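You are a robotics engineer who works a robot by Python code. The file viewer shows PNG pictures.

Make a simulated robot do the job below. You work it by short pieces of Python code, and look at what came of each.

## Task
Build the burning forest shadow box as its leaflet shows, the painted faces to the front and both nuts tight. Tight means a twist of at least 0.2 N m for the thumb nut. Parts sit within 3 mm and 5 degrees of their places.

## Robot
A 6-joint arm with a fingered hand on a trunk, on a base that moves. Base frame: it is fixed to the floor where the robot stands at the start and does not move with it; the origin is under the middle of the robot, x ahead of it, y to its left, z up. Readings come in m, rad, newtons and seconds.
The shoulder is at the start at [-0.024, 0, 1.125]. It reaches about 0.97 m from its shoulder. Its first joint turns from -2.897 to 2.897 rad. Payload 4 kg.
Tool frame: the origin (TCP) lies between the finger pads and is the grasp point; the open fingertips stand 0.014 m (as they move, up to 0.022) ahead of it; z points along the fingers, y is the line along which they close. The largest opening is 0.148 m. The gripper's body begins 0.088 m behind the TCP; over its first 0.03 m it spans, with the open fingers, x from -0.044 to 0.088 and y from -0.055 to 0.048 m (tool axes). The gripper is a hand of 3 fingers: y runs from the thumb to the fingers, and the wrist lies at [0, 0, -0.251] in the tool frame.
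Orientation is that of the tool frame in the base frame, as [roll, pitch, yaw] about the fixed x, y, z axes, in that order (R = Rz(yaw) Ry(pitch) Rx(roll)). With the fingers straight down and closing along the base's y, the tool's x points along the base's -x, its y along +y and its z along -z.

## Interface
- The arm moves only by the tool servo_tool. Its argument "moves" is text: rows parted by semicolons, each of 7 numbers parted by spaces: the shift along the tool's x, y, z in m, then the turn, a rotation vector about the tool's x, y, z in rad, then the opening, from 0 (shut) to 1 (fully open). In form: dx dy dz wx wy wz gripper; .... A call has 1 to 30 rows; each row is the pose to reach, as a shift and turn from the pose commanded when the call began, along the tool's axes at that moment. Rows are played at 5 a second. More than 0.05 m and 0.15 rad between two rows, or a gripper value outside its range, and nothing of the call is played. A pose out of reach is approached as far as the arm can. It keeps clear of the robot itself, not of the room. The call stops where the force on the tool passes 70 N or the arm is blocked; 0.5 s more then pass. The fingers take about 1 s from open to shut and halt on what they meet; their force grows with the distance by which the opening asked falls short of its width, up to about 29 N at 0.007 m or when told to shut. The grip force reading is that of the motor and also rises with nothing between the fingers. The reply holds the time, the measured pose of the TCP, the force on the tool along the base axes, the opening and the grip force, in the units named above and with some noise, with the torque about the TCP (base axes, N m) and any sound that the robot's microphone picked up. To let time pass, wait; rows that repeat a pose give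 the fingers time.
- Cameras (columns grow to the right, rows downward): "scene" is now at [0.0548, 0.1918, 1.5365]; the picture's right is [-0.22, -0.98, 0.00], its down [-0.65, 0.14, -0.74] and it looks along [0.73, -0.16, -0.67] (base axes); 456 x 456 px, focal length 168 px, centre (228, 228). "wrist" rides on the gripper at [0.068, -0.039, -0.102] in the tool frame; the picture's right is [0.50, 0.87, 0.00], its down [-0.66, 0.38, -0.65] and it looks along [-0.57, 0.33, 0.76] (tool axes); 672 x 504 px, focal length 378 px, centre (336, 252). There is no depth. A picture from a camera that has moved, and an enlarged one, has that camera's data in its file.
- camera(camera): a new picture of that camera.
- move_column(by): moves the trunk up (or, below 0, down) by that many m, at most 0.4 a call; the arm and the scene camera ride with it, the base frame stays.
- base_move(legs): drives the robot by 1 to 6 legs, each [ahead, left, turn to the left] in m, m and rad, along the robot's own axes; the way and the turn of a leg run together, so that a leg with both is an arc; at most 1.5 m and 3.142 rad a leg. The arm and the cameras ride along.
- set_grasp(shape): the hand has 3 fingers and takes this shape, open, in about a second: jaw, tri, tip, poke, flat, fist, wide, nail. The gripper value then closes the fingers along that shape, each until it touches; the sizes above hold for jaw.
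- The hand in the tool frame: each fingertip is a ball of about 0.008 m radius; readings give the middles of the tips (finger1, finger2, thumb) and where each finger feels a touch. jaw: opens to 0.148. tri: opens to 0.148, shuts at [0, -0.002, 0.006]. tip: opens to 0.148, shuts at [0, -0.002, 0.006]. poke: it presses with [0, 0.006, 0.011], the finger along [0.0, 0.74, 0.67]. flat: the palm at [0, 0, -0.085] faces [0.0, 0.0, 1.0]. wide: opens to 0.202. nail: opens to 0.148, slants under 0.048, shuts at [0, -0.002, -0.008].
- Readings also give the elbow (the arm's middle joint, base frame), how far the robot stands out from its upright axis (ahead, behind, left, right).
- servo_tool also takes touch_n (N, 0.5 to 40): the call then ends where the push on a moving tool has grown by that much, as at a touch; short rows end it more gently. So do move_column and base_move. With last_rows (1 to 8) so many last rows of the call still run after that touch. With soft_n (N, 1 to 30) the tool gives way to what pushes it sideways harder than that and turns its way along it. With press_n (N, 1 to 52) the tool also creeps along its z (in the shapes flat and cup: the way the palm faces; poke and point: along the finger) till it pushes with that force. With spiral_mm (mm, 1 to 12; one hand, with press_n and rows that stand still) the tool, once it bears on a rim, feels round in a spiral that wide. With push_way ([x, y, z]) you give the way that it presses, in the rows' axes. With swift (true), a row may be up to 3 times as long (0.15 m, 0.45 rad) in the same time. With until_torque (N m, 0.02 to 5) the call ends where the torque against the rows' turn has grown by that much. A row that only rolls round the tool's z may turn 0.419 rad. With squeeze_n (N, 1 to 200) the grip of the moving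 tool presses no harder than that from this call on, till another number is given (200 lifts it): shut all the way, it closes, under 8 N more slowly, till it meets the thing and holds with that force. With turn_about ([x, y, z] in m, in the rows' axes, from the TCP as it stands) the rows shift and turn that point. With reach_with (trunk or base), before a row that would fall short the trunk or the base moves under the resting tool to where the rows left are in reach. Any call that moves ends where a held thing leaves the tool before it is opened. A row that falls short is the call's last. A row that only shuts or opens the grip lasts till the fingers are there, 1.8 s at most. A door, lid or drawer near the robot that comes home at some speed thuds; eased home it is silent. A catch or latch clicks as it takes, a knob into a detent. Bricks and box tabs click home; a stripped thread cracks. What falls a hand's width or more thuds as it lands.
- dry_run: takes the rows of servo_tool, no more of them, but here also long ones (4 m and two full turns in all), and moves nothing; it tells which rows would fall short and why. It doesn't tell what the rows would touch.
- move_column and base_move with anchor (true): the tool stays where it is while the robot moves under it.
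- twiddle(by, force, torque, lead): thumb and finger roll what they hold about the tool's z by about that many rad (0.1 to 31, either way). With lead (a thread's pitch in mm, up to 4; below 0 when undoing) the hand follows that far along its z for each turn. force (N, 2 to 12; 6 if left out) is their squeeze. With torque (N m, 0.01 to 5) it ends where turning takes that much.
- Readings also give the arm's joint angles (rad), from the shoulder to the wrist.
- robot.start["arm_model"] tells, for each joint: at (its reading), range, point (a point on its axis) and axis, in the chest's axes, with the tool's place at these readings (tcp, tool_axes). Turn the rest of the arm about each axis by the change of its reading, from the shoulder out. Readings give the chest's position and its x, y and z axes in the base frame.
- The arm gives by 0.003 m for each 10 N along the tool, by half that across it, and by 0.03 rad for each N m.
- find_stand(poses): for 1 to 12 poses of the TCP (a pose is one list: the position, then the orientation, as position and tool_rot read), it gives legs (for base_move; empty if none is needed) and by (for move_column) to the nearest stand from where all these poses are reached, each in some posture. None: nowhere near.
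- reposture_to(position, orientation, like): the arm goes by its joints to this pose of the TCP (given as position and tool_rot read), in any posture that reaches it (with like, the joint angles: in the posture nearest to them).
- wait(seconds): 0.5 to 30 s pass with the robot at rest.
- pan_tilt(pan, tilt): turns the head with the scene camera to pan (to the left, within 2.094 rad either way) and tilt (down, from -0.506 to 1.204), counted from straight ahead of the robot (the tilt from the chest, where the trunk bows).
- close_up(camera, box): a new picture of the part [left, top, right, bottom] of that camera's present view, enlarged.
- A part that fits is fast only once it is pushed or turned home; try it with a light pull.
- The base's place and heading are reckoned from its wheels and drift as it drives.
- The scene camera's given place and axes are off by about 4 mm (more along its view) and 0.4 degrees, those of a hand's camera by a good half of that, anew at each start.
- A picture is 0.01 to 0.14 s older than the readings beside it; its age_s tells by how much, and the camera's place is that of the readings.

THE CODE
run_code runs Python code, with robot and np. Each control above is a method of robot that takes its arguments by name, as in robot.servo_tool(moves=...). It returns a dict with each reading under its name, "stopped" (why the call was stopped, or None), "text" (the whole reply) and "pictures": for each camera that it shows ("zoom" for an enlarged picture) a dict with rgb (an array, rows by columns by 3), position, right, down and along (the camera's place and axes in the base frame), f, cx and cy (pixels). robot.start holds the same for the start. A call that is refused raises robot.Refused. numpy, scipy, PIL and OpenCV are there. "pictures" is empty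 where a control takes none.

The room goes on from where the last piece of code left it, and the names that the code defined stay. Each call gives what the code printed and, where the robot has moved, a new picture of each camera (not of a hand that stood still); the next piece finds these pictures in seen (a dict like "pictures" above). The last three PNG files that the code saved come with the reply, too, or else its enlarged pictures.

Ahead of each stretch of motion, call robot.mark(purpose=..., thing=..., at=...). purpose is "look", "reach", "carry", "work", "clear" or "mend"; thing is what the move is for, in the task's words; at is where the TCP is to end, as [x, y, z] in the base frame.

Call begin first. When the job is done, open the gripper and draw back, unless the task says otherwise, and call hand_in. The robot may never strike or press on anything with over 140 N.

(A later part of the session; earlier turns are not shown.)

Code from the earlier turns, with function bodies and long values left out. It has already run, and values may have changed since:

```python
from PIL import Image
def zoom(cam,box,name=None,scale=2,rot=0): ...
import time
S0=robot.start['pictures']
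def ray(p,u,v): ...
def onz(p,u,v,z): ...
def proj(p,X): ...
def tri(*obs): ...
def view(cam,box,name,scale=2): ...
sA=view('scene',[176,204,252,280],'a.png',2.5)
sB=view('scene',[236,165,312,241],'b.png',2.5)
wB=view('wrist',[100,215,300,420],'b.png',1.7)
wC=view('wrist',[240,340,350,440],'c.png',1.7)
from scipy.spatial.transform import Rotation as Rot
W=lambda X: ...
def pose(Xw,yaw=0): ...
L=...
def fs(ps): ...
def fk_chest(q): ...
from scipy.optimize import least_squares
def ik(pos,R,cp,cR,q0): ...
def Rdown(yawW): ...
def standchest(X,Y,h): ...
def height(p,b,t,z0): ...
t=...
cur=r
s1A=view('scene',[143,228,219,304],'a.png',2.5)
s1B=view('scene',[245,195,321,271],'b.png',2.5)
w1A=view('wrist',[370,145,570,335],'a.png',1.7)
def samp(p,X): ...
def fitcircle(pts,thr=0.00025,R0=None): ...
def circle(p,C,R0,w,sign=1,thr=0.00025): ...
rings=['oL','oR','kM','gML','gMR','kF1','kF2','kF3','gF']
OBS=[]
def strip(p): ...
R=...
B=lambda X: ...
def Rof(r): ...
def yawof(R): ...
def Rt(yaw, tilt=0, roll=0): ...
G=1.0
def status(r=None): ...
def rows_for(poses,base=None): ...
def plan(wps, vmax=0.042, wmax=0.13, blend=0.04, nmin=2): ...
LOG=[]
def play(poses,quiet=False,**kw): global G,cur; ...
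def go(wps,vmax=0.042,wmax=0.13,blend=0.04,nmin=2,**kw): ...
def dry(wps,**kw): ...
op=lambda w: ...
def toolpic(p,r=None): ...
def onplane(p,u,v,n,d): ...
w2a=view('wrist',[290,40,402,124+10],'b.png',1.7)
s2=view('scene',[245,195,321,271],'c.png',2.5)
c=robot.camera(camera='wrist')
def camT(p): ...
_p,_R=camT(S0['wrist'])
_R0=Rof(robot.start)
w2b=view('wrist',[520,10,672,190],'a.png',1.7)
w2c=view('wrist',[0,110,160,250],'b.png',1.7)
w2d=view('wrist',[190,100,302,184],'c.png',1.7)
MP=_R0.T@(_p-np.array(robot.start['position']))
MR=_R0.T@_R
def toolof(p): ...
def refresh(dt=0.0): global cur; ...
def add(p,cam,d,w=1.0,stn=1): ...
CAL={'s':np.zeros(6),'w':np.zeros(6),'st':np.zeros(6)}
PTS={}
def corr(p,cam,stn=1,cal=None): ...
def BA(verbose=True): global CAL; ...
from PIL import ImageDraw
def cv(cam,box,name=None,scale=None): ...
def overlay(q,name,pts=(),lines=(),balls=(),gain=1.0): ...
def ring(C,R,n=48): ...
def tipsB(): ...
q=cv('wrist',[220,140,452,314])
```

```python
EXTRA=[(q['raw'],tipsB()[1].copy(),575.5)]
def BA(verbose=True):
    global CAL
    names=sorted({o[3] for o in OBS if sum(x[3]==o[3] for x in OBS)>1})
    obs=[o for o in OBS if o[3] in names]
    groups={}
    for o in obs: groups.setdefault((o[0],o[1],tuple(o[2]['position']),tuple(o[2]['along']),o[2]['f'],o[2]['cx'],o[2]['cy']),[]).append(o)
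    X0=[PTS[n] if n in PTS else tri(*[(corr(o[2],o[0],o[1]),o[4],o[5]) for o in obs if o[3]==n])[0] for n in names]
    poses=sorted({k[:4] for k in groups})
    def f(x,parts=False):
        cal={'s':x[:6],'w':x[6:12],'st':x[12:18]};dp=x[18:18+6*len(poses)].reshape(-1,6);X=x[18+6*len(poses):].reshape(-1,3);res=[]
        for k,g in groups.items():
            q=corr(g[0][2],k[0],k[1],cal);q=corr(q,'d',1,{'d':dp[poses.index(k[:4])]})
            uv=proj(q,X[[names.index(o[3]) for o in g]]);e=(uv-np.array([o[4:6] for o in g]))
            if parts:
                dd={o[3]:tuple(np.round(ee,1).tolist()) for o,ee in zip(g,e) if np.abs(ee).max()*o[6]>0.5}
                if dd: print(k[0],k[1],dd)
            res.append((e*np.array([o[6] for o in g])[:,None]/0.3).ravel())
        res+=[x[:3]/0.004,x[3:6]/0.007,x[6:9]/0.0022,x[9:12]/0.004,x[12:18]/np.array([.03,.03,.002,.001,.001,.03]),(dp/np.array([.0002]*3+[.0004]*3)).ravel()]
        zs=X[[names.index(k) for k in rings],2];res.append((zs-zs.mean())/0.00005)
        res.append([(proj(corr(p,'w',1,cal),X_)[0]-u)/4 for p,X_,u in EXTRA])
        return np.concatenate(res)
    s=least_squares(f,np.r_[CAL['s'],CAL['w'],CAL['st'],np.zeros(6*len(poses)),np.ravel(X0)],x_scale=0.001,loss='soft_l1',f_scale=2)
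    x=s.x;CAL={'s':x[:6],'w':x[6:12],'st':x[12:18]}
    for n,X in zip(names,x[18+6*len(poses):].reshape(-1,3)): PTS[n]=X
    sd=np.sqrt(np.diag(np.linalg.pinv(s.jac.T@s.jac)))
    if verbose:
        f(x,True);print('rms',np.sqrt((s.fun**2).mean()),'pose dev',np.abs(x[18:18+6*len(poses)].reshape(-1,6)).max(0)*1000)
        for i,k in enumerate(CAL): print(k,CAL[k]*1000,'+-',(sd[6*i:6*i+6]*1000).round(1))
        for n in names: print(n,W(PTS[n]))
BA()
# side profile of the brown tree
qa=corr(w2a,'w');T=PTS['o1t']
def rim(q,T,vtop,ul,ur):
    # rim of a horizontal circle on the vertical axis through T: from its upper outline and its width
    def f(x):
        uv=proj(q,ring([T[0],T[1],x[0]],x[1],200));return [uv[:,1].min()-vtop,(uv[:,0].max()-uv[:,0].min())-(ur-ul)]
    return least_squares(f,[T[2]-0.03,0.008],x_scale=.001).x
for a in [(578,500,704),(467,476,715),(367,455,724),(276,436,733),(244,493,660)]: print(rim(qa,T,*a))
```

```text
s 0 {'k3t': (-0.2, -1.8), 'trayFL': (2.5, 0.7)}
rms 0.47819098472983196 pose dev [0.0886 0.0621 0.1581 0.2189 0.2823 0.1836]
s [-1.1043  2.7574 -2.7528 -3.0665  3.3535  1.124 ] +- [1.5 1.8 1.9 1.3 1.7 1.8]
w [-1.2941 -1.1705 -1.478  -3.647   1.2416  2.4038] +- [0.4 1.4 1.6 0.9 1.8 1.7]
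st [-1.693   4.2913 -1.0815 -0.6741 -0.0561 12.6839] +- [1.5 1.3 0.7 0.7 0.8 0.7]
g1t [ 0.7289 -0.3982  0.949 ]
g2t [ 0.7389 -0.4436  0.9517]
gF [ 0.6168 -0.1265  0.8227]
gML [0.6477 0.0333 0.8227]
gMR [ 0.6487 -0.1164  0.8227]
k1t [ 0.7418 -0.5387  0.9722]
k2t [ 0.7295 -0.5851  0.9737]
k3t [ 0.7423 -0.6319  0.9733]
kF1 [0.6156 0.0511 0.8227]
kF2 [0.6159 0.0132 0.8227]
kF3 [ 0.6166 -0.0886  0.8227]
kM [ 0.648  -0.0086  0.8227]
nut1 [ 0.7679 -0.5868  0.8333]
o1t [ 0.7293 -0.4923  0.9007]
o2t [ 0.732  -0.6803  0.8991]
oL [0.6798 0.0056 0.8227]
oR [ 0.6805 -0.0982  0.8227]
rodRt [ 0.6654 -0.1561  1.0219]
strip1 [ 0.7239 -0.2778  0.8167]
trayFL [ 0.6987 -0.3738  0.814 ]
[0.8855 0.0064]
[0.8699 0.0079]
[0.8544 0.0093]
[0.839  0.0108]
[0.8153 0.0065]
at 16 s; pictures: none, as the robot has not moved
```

```python
def here(): return W(cur['position'])
def settle(dt=0.6):
    refresh(dt);print('  settled',here(),yawof(Rof(cur)).round(2))
T=W(PTS['o1t'])
go([([T[0],T[1],0.95],Rt(-30),None),([T[0],T[1],0.886],Rt(-30),op(0.028))],vmax=0.025);settle()
q=cv('wrist',[250,110,422,310]);overlay(q,'a.png',pts=[PTS['o1t']],lines=[ring([*PTS['o1t'][:2],z],r_) for z,r_ in [(0.8855,.0064),(0.839,.0108),(0.8153,.0065)]],gain=1.5)
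s3=cv('scene',[245,195,321,271],'b.png')
```

```text
t 17.5 pos [ 0.7289 -0.4913  0.8859] rpy [ -0.21   0.29 -30.16] F [-0.1  0.   0.3] T [-0.01 -0.01  0.02] open 0.028 grip 0.1 q [0.593, 0.499, 0.0, 1.976, 0.136, 0.567, -1.36] stop None
  settled [ 0.7307 -0.4917  0.8867] [ -0.1    0.33 -30.  ]
at 17 s; pictures: scene, wrist, a.png, b.png
```

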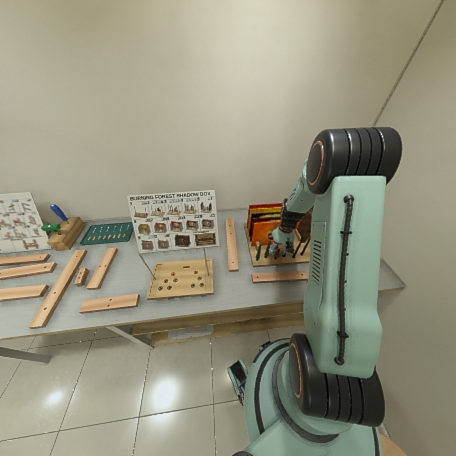

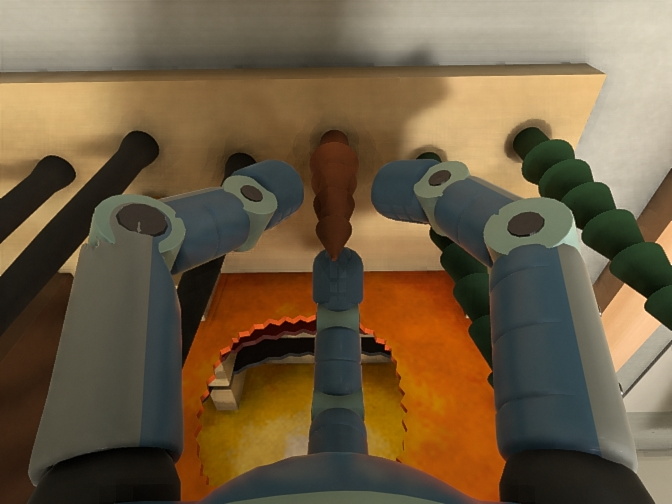

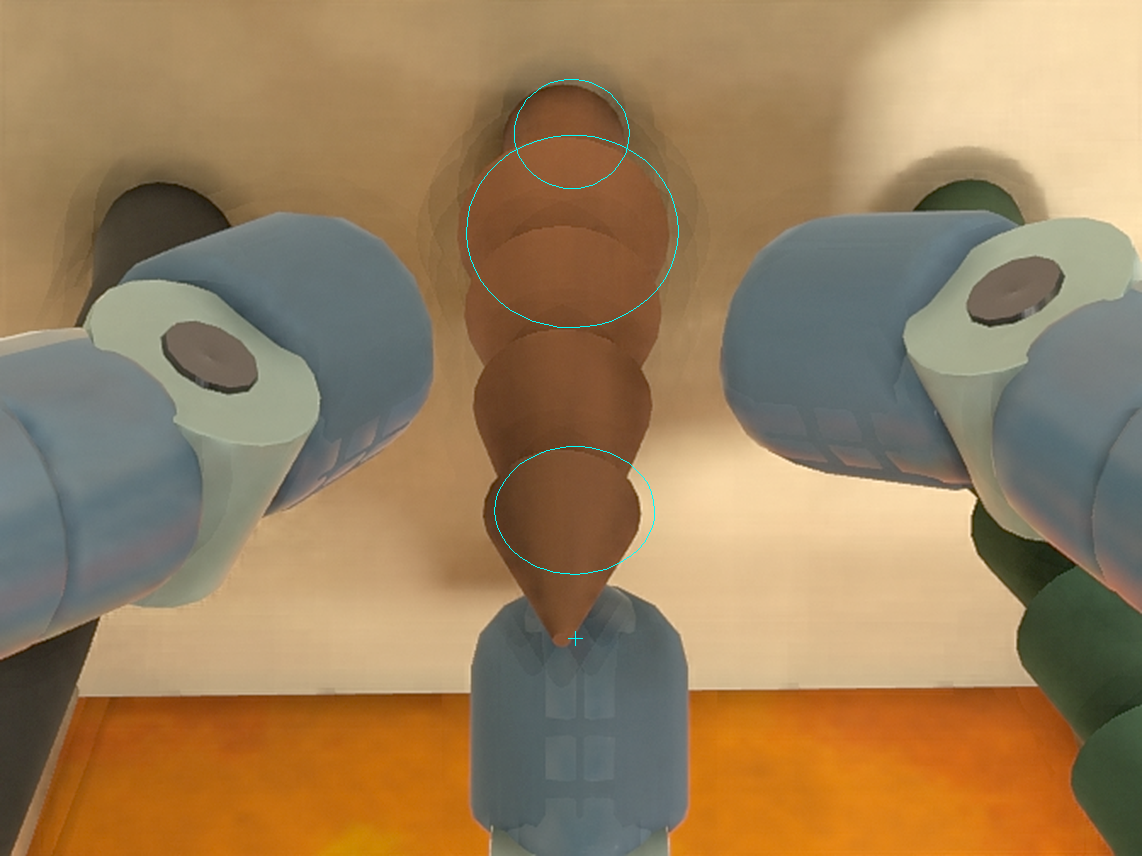

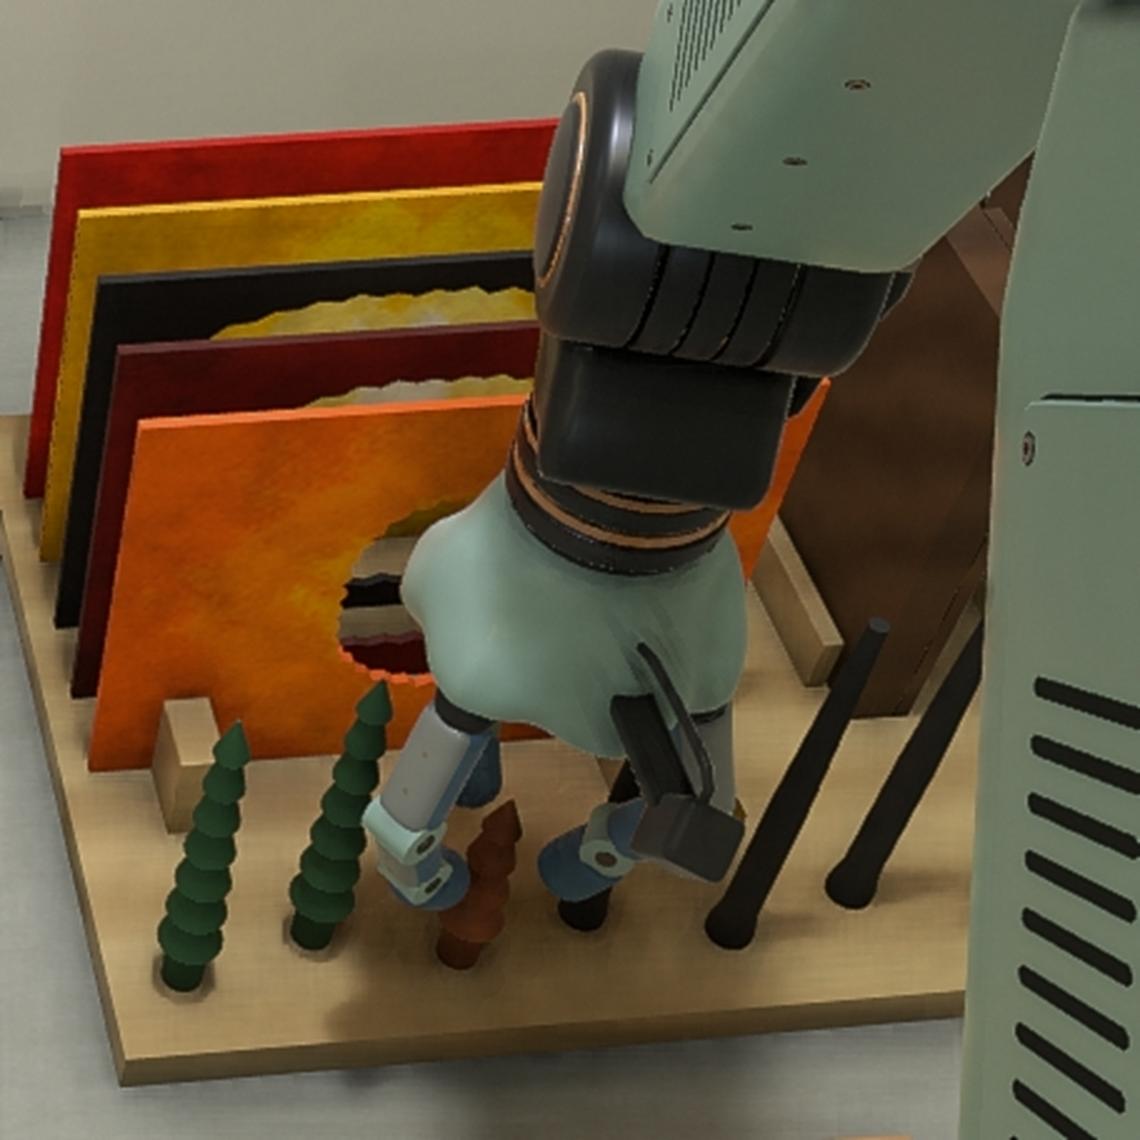

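```python
print(cur['text'])
for k,p in cur['pictures'].items(): print(k,strip(p))
t,R=toolof(cur['pictures']['wrist']);print(W(t),yawof(R))
p=robot.camera(camera='wrist')['pictures']['wrist'];print(strip(p))
L=LOG[-1];pp,RR,_=fk_chest(L['joint angles']);cR_=np.array(L['chest axes']).T
print('fk',W(cR_@pp+np.array(L['chest position'])),yawof(cR_@RR),'read',W(L['position']),yawof(Rof(L)))
L=LOG[-2];pp,RR,_=fk_chest(L['joint angles']);cR_=np.array(L['chest axes']).T
print('fk',W(cR_@pp+np.array(L['chest position'])),yawof(cR_@RR),'read',W(L['position']),yawof(Rof(L)))
d=robot.dry_run(moves='0 0 0 0 0 0 0.19');print(d['text'],d.keys())
q2=cv('wrist',[490,40,650,190]);overlay(q2,'a.png',pts=[PTS['trayFL']],gain=1.2)
```

```text
clock: 17.5
position: [0.8312, -0.2859, 0.8859]
tool_rot: [-3.138, -0.005, 2.877]
wrist_force: [-0.1, 0.0, 0.3]
wrist_torque: [-0.01, -0.01, 0.02]
opening: 0.028
grip_force: 0.1
shape: jaw
fingertips: [[0.0185, 0.0115, 0.0061], [-0.0188, 0.0108, 0.0064], [0.0006, -0.0216, 0.0064]]
joint angles: [0.593, 0.499, 0.0, 1.976, 0.136, 0.567, -1.36]
elbow: [0.6197, -0.2773, 1.4098]
joints allow a turn about the tool's z of: [4.363, -1.571]
trunk travel left (down, up): [-0.275, 0.042]
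robot x, y, heading: [0.3954, -0.3007, 0.652]
stands out: [0.42, 0.278, 0.359, 0.314]
chest position: [0.3519, -0.3325, 1.1305]
chest axes: [[0.7879, 0.6015, -0.1322], [-0.6068, 0.7948, 0.0], [0.1051, 0.0803, 0.9912]]
head pan, tilt: [-0.471, 0.801]
stops so far: 1
Traceback (most recent call last):
  File "code24", line 3, in <module>
    t,R=toolof(cur['pictures']['wrist']);print(W(t),yawof(R))
               ~~~~~~~~~~~~~~~^^^^^^^^^
KeyError: 'wrist'
at 17 s; pictures: none, as the robot has not moved
```

```python
p=robot.camera(camera='wrist')['pictures']['wrist'];print(strip(p))
for L in LOG[-2:]:
    pp,RR,_=fk_chest(L['joint angles']);cR_=np.array(L['chest axes']).T
    print('fk',W(cR_@pp+np.array(L['chest position'])),yawof(cR_@RR),'read',W(L['position']),yawof(Rof(L)))
d=robot.dry_run(moves='0 0 0 0 0 0 0.19');print(d['text'],d.keys())
q2=cv('wrist',[490,40,650,190]);overlay(q2,'a.png',pts=[PTS['trayFL']],gain=1.2);print(proj(q2,PTS['trayFL']))
```

```text
{'position': array([ 0.7573, -0.3058,  0.9885]), 'right': array([-0.2564,  0.9665,  0.0006]), 'down': array([0.7354, 0.1947, 0.6491]), 'along': array([ 0.6273,  0.1668, -0.7607]), 'f': 378.0, 'cx': 336.0, 'cy': 252.0, 'age_s': 0.039}
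fk [ 0.7279 -0.5     0.9996] [  0.0718  -0.1328 -30.3576] read [ 0.7278 -0.5001  0.9981] [  0.1485  -0.1146 -30.1027]
fk [ 0.731  -0.4909  0.8878] [ -0.1771   0.3216 -30.0732] read [ 0.7289 -0.4913  0.8859] [ -0.2058   0.2865 -30.16  ]
every row is in reach
fingertips at the last pose, as now bent (base frame): [[0.816, -0.27, 0.882], [0.853, -0.28, 0.881], [0.826, -0.307, 0.882]] dict_keys(['stopped', 'text', 'every row is in reach', 'fingertips at the last pose, as now bent (base frame)', 'pictures'])
[793.8611 184.499 ]
at 17 s; pictures: scene, wrist, a.png
```

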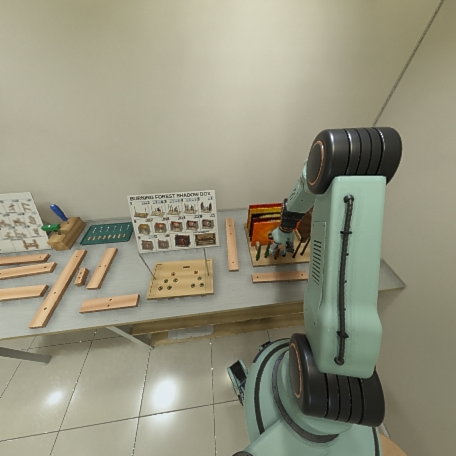

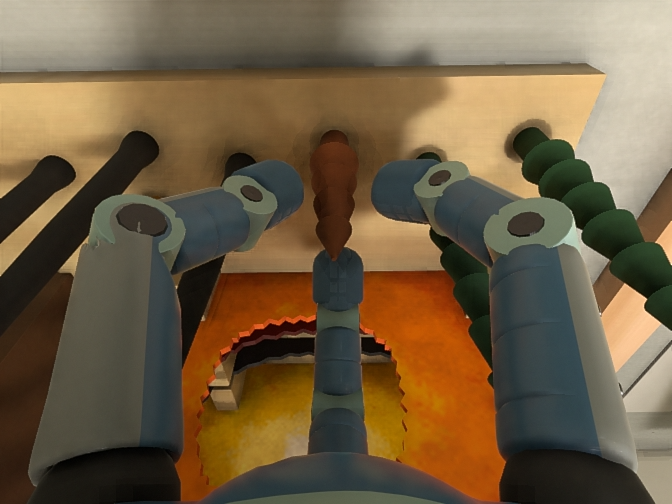

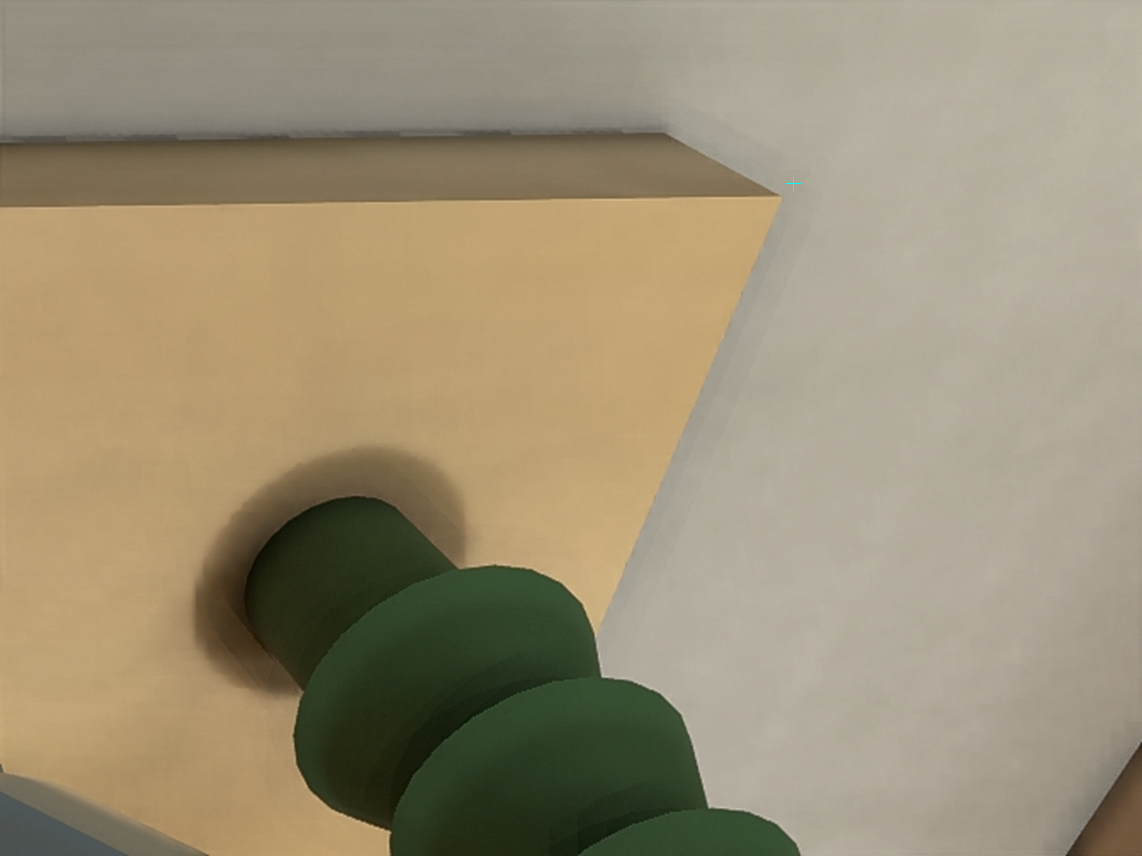

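```python
add(q['raw'],'w',dict(o1t=(562,640)),0.3);add(q2['raw'],'w',dict(trayFL=(781,196),trayFLb=(665,133)),0.3);add(w2b,'w',dict(trayFLb=(407,51)),0.3)
def rel(dW,g=None,R=None):
    return (np.array(cur['position'])+B(dW),Rof(cur) if R is None else R,G if g is None else g)
pre=q
play([rel([-0.0012,-0.0013,0],op(0.02),Rt(-30)),rel([-0.0012,-0.0013,0],0,Rt(-30))],squeeze_n=12);print(cur['fingertips']);settle()
q=cv('wrist',[250,110,422,310]);overlay(q,'a.png',pts=[PTS['o1t']],lines=[ring([*PTS['o1t'][:2],z],r_) for z,r_ in [(0.8855,.0064),(0.839,.0108),(0.8153,.0065)]],gain=1.5)
q2=cv('wrist',[490,40,650,190]);overlay(q2,'b.png',pts=[PTS['trayFL']],gain=1.2);print(proj(q2,PTS['trayFL']))
```

```text
t 18.9 pos [ 0.7287 -0.4928  0.8868] rpy [  0.02  -0.17 -30.05] F [-1.2  0.1 -0.1] T [-0.01 -0.02  0.04] open 0.011 grip 12.1 q [0.599, 0.494, 0.0, 1.986, 0.141, 0.553, -1.37] stop None
    ['touch: [[0.0063, 0.0035, 0.0054], [-0.0062, 0.0046, 0.006], [-0.0007, -0.007, 0.0053]]']
[[0.0109, 0.0063, 0.0053], [-0.0113, 0.0071, 0.0052], [0.0004, -0.012, 0.0049]]
  settled [ 0.7278 -0.494   0.8862] [  0.03  -0.08 -30.05]
[817.0962 219.6633]
at 19 s; pictures: scene, wrist, a.png, b.png
```

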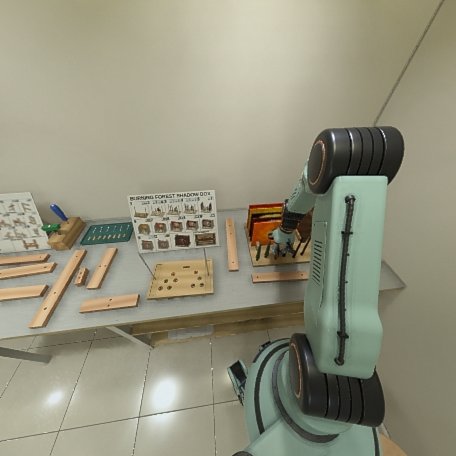

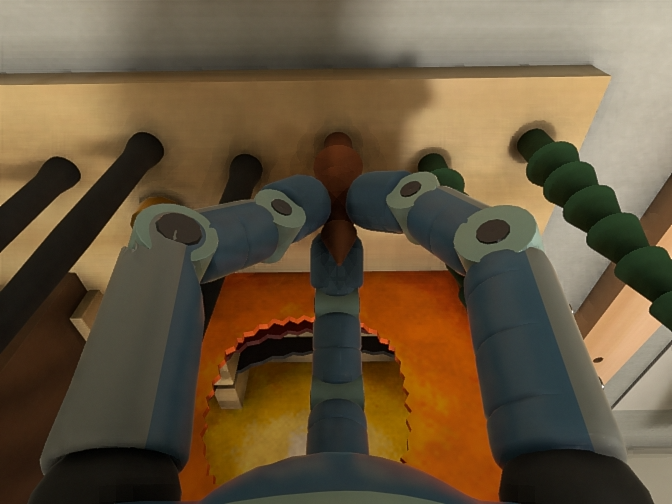

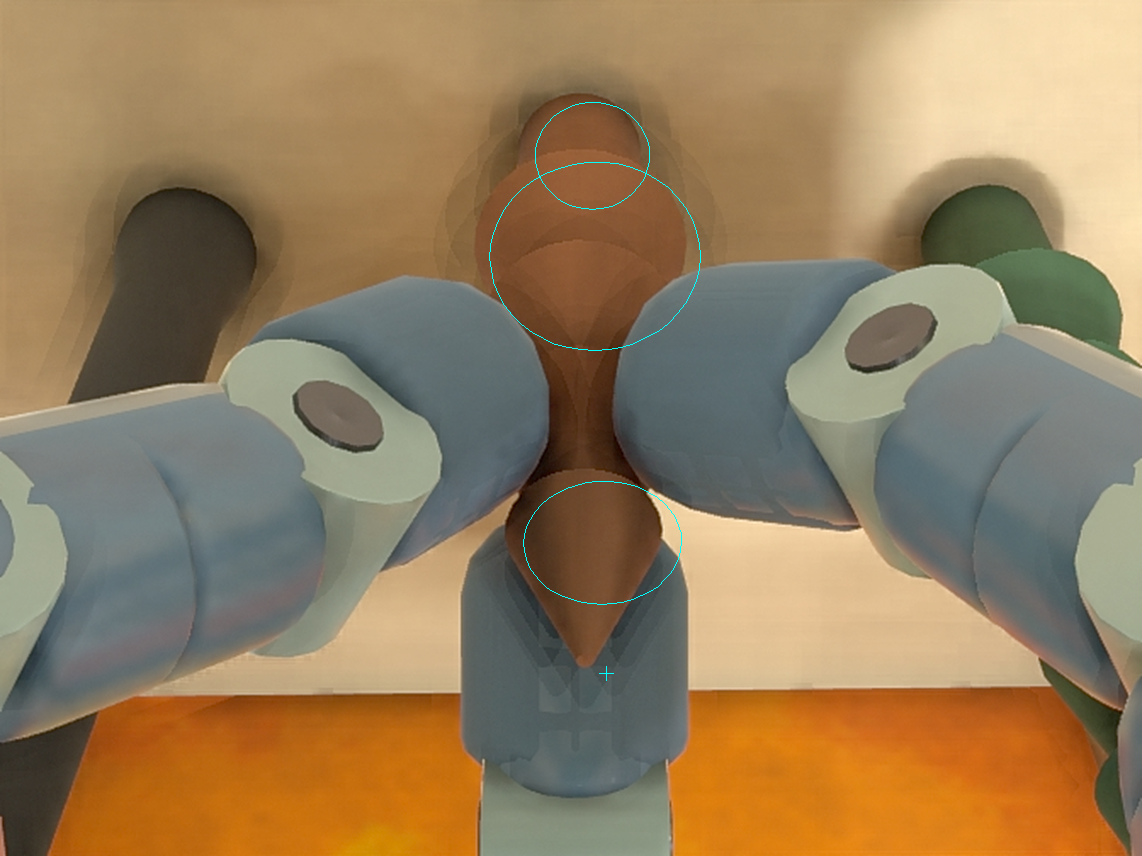

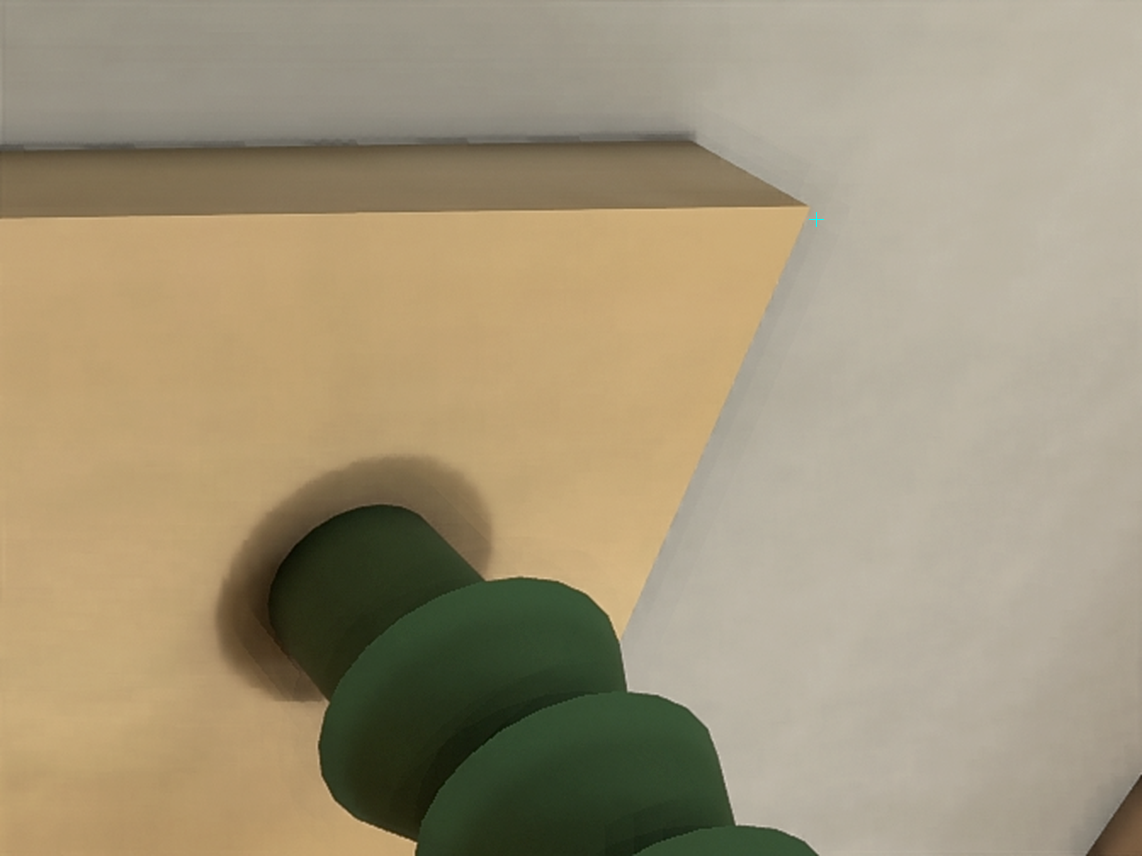

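```python
def fkpose(L):
    pp,RR,_=fk_chest(L['joint angles']);cR_=Rot.from_matrix(np.array(L['chest axes']).T).as_matrix()
    return cR_@pp+np.array(L['chest position']),Rot.from_matrix(cR_@RR).as_matrix()
def withpose(raw,t,R):
    q=dict(raw);Rc=R@MR;q.update(position=t+R@MP,right=Rc[:,0],down=Rc[:,1],along=Rc[:,2]);return q
for L,raw,uv in [(LOG[0],strip(w2b),(452,75)),(LOG[1],OBS[-2][2],(781,196)),(LOG[2],q2['raw'],(808,206))]:
    print(W(fkpose(L)[0]),yawof(fkpose(L)[1]),L['chest position'])
    for nm,(t,R) in dict(fk=fkpose(L),read=(np.array(L['position']),Rof(L)),cam=toolof(raw)).items():
        print('  ',nm,W(onz(corr(withpose(raw,t,R),'w'),*uv,0.814)))
```

```text
[ 0.7279 -0.5     0.9996] [  0.0718  -0.1328 -30.3576] [0.3518, -0.3326, 1.1305]
   fk [ 0.7001 -0.3737  0.814 ]
   read [ 0.6992 -0.3743  0.814 ]
   cam [ 0.6987 -0.3738  0.814 ]
[ 0.731  -0.4909  0.8878] [ -0.1771   0.3216 -30.0732] [0.3519, -0.3325, 1.1305]
   fk [ 0.7002 -0.373   0.814 ]
   read [ 0.6977 -0.3748  0.814 ]
   cam [ 0.6995 -0.3744  0.814 ]
[ 0.7301 -0.4935  0.8881] [  0.0204  -0.1964 -30.1044] [0.3519, -0.3326, 1.1305]
   fk [ 0.7008 -0.3734  0.814 ]
   read [ 0.6988 -0.3736  0.814 ]
   cam [ 0.6977 -0.375   0.814 ]
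at 19 s; pictures: none, as the robot has not moved
```

```python
def tagof(L): return fkpose(L)
def getpose(): return fkpose(cur)
def status(r=None):
    r=r or cur;t,R=fkpose(r)
    print('t',r['clock'],'pos',W(t),'rpy',yawof(R).round(2),'F',W(r['wrist_force']).round(1),'T',W(r['wrist_torque']).round(2),'open',r['opening'],'grip',r['grip_force'],'q7',r['joint angles'][6],'stop',r['stopped'])
    extra=[l for l in r['text'].split('\n') if not any(l.startswith(k) for k in ('clock','position','tool_rot','wrist_','opening','grip_force','shape','fingertips','joint','elbow','trunk','robot x','stands','chest','head','stops so'))]
    if extra: print('   ',extra)
CMD=getpose()
def rows_for(poses,base=None):
    p0,R0=base or CMD
    return '; '.join(' '.join('%.5f'%x for x in np.r_[R0.T@(p-p0),Rot.from_matrix(R0.T@R).as_rotvec(),g]) for p,R,g in poses)
_plan=plan
def plan(*a,**k):
    global cur
    keep=cur;cur=dict(cur);cur['position']=CMD[0];cur['tool_rot']=Rot.from_matrix(CMD[1]).as_euler('xyz')
    try: return _plan(*a,**k)
    finally: cur=keep
def play(poses,quiet=False,**kw):
    global cur,G,CMD
    for i in range(0,len(poses),30):
        ch=poses[i:i+30]
        cur=robot.servo_tool(moves=rows_for(ch),**kw);G=ch[-1][2];CMD=(ch[-1][0],ch[-1][1]);LOG.append({k:v for k,v in cur.items() if k!='pictures'})
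        if cur['stopped'] or 'press_n' in kw or 'soft_n' in kw: CMD=getpose()
        if cur['stopped']: break
    if not quiet:
        status();t,R=getpose();print('    err',(W(t-CMD[0])*1000).round(1),(yawof(R)-yawof(CMD[1])).round(2))
    return cur
def rel(dW,g=None,R=None): return (CMD[0]+B(dW),CMD[1] if R is None else R,G if g is None else g)
def here(): return W(getpose()[0])
# re-pose the old wrist observations by joint angles
stand1=dict(LOG[0]);stand1['joint angles']=robot.start['joint angles']
known=[(S0['wrist']['position'],robot.start),(w1A['position'],stand1),(w2b['position'],LOG[0]),(OBS[-2][2]['position'],LOG[1])]
for i,o in enumerate(OBS):
    if o[0]=='w':
        L=[L for p_,L in known if np.allclose(p_,o[2]['position'],atol=2e-4)][0]
        OBS[i]=(o[0],o[1],withpose(o[2],*fkpose(L)))+o[3:]
    elif o[1]==1:
        pp=dict(o[2]);pp.update({k:s1A[k] for k in('position','right','down','along')});OBS[i]=(o[0],o[1],pp)+o[3:]
add(withpose(q2['raw'],*fkpose(LOG[2])),'w',dict(trayFL=(808,206),trayFLb=(695,141)),0.3)
def cv(cam,box,name=None,scale=None):
    scale=scale or (1.7 if cam=='wrist' else 2.5)
    p=view(cam,box,name or 'tmp.bmp',scale)
    if cam=='wrist': p=withpose(p,*getpose())
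    elif np.linalg.norm(p['position']-s1A['position'])<0.004: p.update({k:s1A[k] for k in('position','right','down','along')})
    q=corr(p,cam[0]);q['raw']=strip(p);return q
EXTRA=[]
BA()
off=np.array([np.r_[fkpose(L)[1].T@(np.array(L['position'])-fkpose(L)[0])] for L in [robot.start]+LOG]);print(off*1000)
robot.mark(purpose='carry',thing='first brown tree',at=list(B([0.68,0.0056,0.895])))
h0=here()
wp=[([h0[0],h0[1],0.95],Rt(-30),None),([0.715,-0.49,1.06],None,None),([0.71,-0.12,1.06],None,None),([0.681,0.006,1.03],None,None),([0.681,0.006,0.925],Rt(-30),None)]
dry(wp)
go([([h0[0],h0[1],h0[2]+0.025],CMD[1],None)],vmax=0.01)
qt=cv('wrist',[280,80,392,280],'a.png');s3=cv('scene',[245,195,321,271],'b.png')
```

```text
s 0 {'o1t': (-1.3, 1.7), 'trayFL': (2.2, 0.3)}
rms 0.5776116346073519 pose dev [0.239  0.2434 0.1783 0.9368 0.1802 0.1436]
s [-1.508   2.0011 -6.015  -2.9063  3.897   2.4722] +- [1.3 1.9 2.  1.4 2.  2.2]
w [-1.3781 -1.8643 -2.4784 -5.1627  1.1954  1.8364] +- [0.6 1.5 1.8 0.9 1.9 2.2]
st [-1.6557  5.2585  0.98   -0.0066 -0.1744 13.1906] +- [1.3 1.4 0.7 0.7 0.8 0.6]
g1t [ 0.7291 -0.3986  0.9506]
g2t [ 0.7386 -0.4439  0.9537]
gF [ 0.6173 -0.1259  0.8238]
gML [0.6485 0.0346 0.8239]
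gMR [ 0.6493 -0.1157  0.8239]
k1t [ 0.7418 -0.5395  0.974 ]
k2t [ 0.7289 -0.5856  0.9757]
k3t [ 0.7414 -0.6324  0.9754]
kF1 [0.6164 0.0524 0.8238]
kF2 [0.6166 0.0144 0.8238]
kF3 [ 0.6171 -0.0878  0.8238]
kM [ 0.6488 -0.0075  0.8239]
nut1 [ 0.7678 -0.5879  0.8343]
o1t [ 0.7295 -0.4928  0.9016]
o2t [ 0.7309 -0.6807  0.9014]
oL [0.6808 0.0067 0.8239]
oR [ 0.6813 -0.0975  0.8239]
rodRt [ 0.6656 -0.1556  1.024 ]
strip1 [ 0.7248 -0.2779  0.8178]
trayFL [ 0.6992 -0.374   0.8152]
trayFLb [ 0.6992 -0.374   0.7978]
[[-1.2686 -0.8693 -0.6016]
 [ 0.0315 -0.1655  1.5326]
 [ 1.6197 -1.4092  1.8831]
 [ 1.5504 -0.1191  1.3163]]
20 rows: every row is in reach
fingertips at the last pose, as now bent (base frame): [[0.645, 0.191, 0.918], [0.666, 0.185, 0.919], [0.651, 0.171, 0.919]]
t 20.4 pos [ 0.7284 -0.4923  0.9137] rpy [  0.02  -0.06 -30.13] F [-0.4 -0.2  0. ] T [0.02 0.   0.02] open 0.011 grip 12.6 q7 -1.36 stop None
    ['touch: [[0.0059, 0.0037, 0.0059], [-0.0058, 0.0052, 0.0055], [0.0004, -0.0078, 0.0061]]']
    err [-1.7  1.1  0.6] [ 0.    0.14 -0.02]
at 20 s; pictures: scene, wrist, a.png, b.png
```

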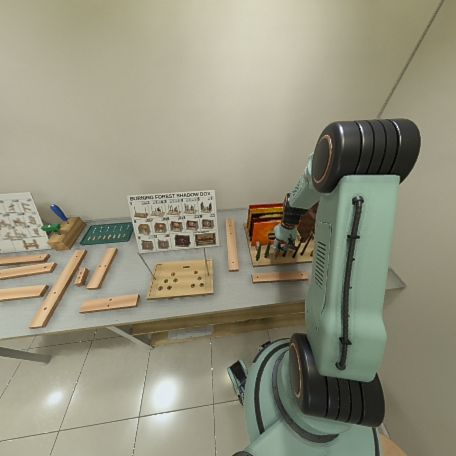

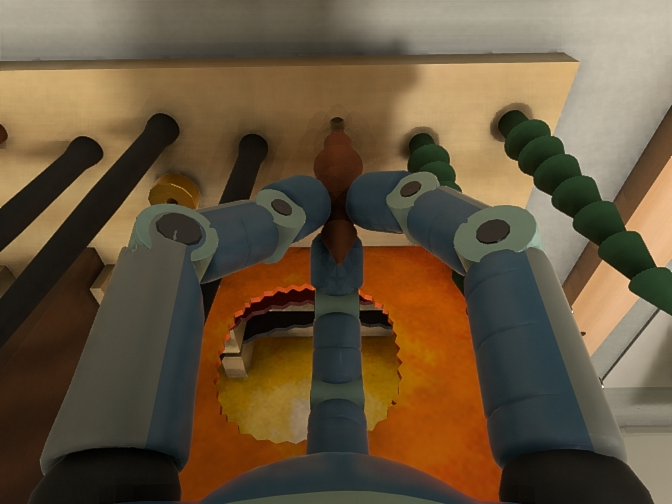

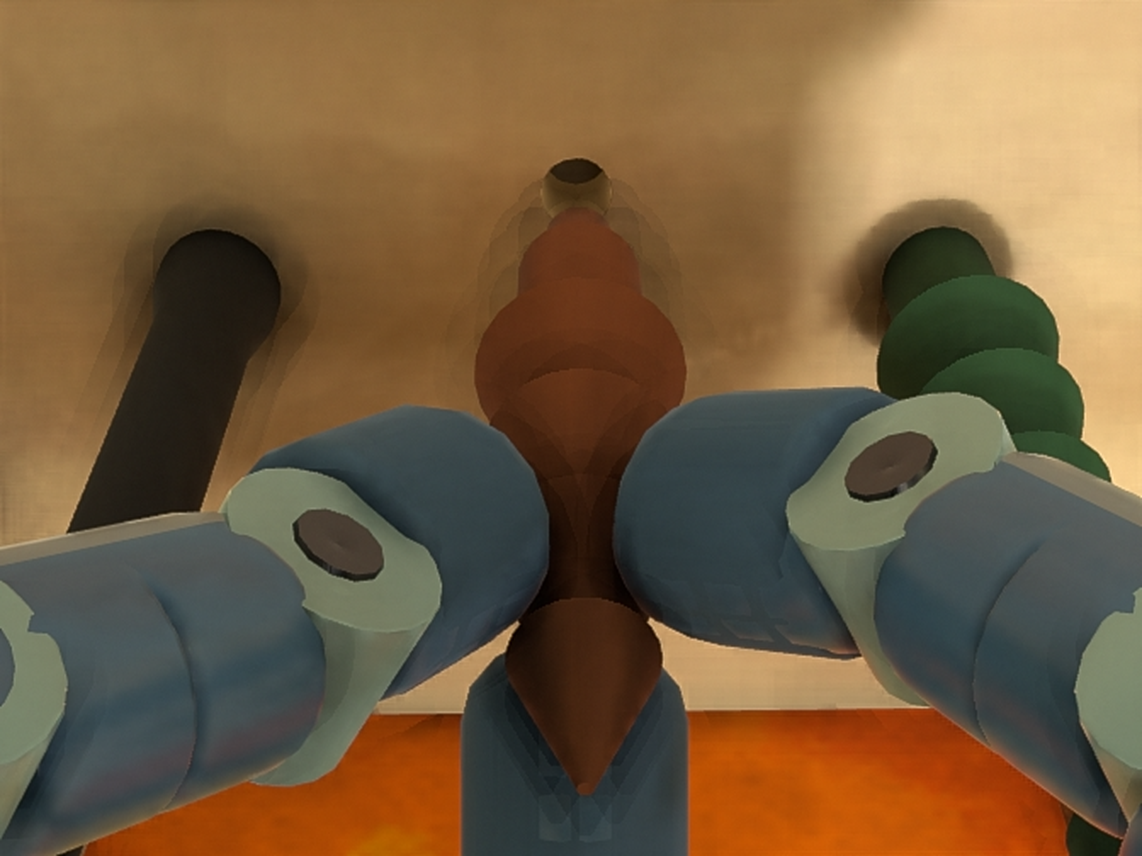

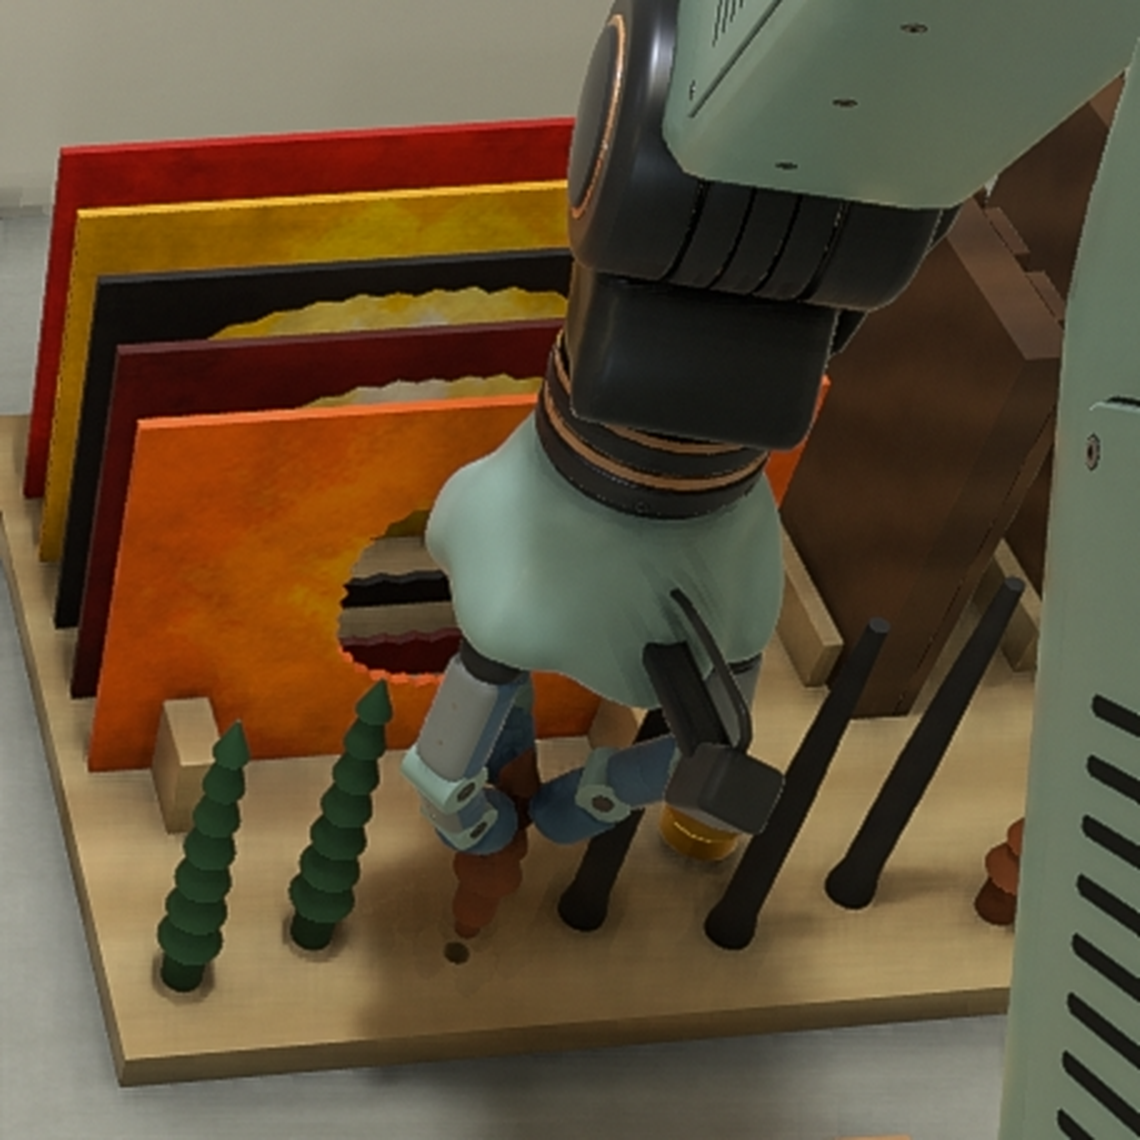

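```python
qp=cv('wrist',[281,100,393,184]);overlay(qp,'a.png',gain=1.8)
qpT=dict(qp);poseP=getpose()
go(wp);
qb=cv('wrist',[281,90,393,174]);overlay(qb,'b.png',gain=1.3)
s3=cv('scene',[143,222,219,298],'c.png')
```

```text
t 24.7 pos [0.6808 0.0073 0.9253] rpy [ -0.06  -0.11 -30.21] F [ 0.7  0.5 -0.3] T [-0.01 -0.01  0.02] open 0.0111 grip 11.7 q7 -0.194 stop None
    ['touch: [[0.0062, 0.0033, 0.006], [-0.0066, 0.0045, 0.0056], [-0.0006, -0.0064, 0.0057]]']
    err [-0.2  1.3  0.3] [-0.06 -0.11 -0.21]
at 25 s; pictures: scene, wrist, a.png, b.png, c.png
```

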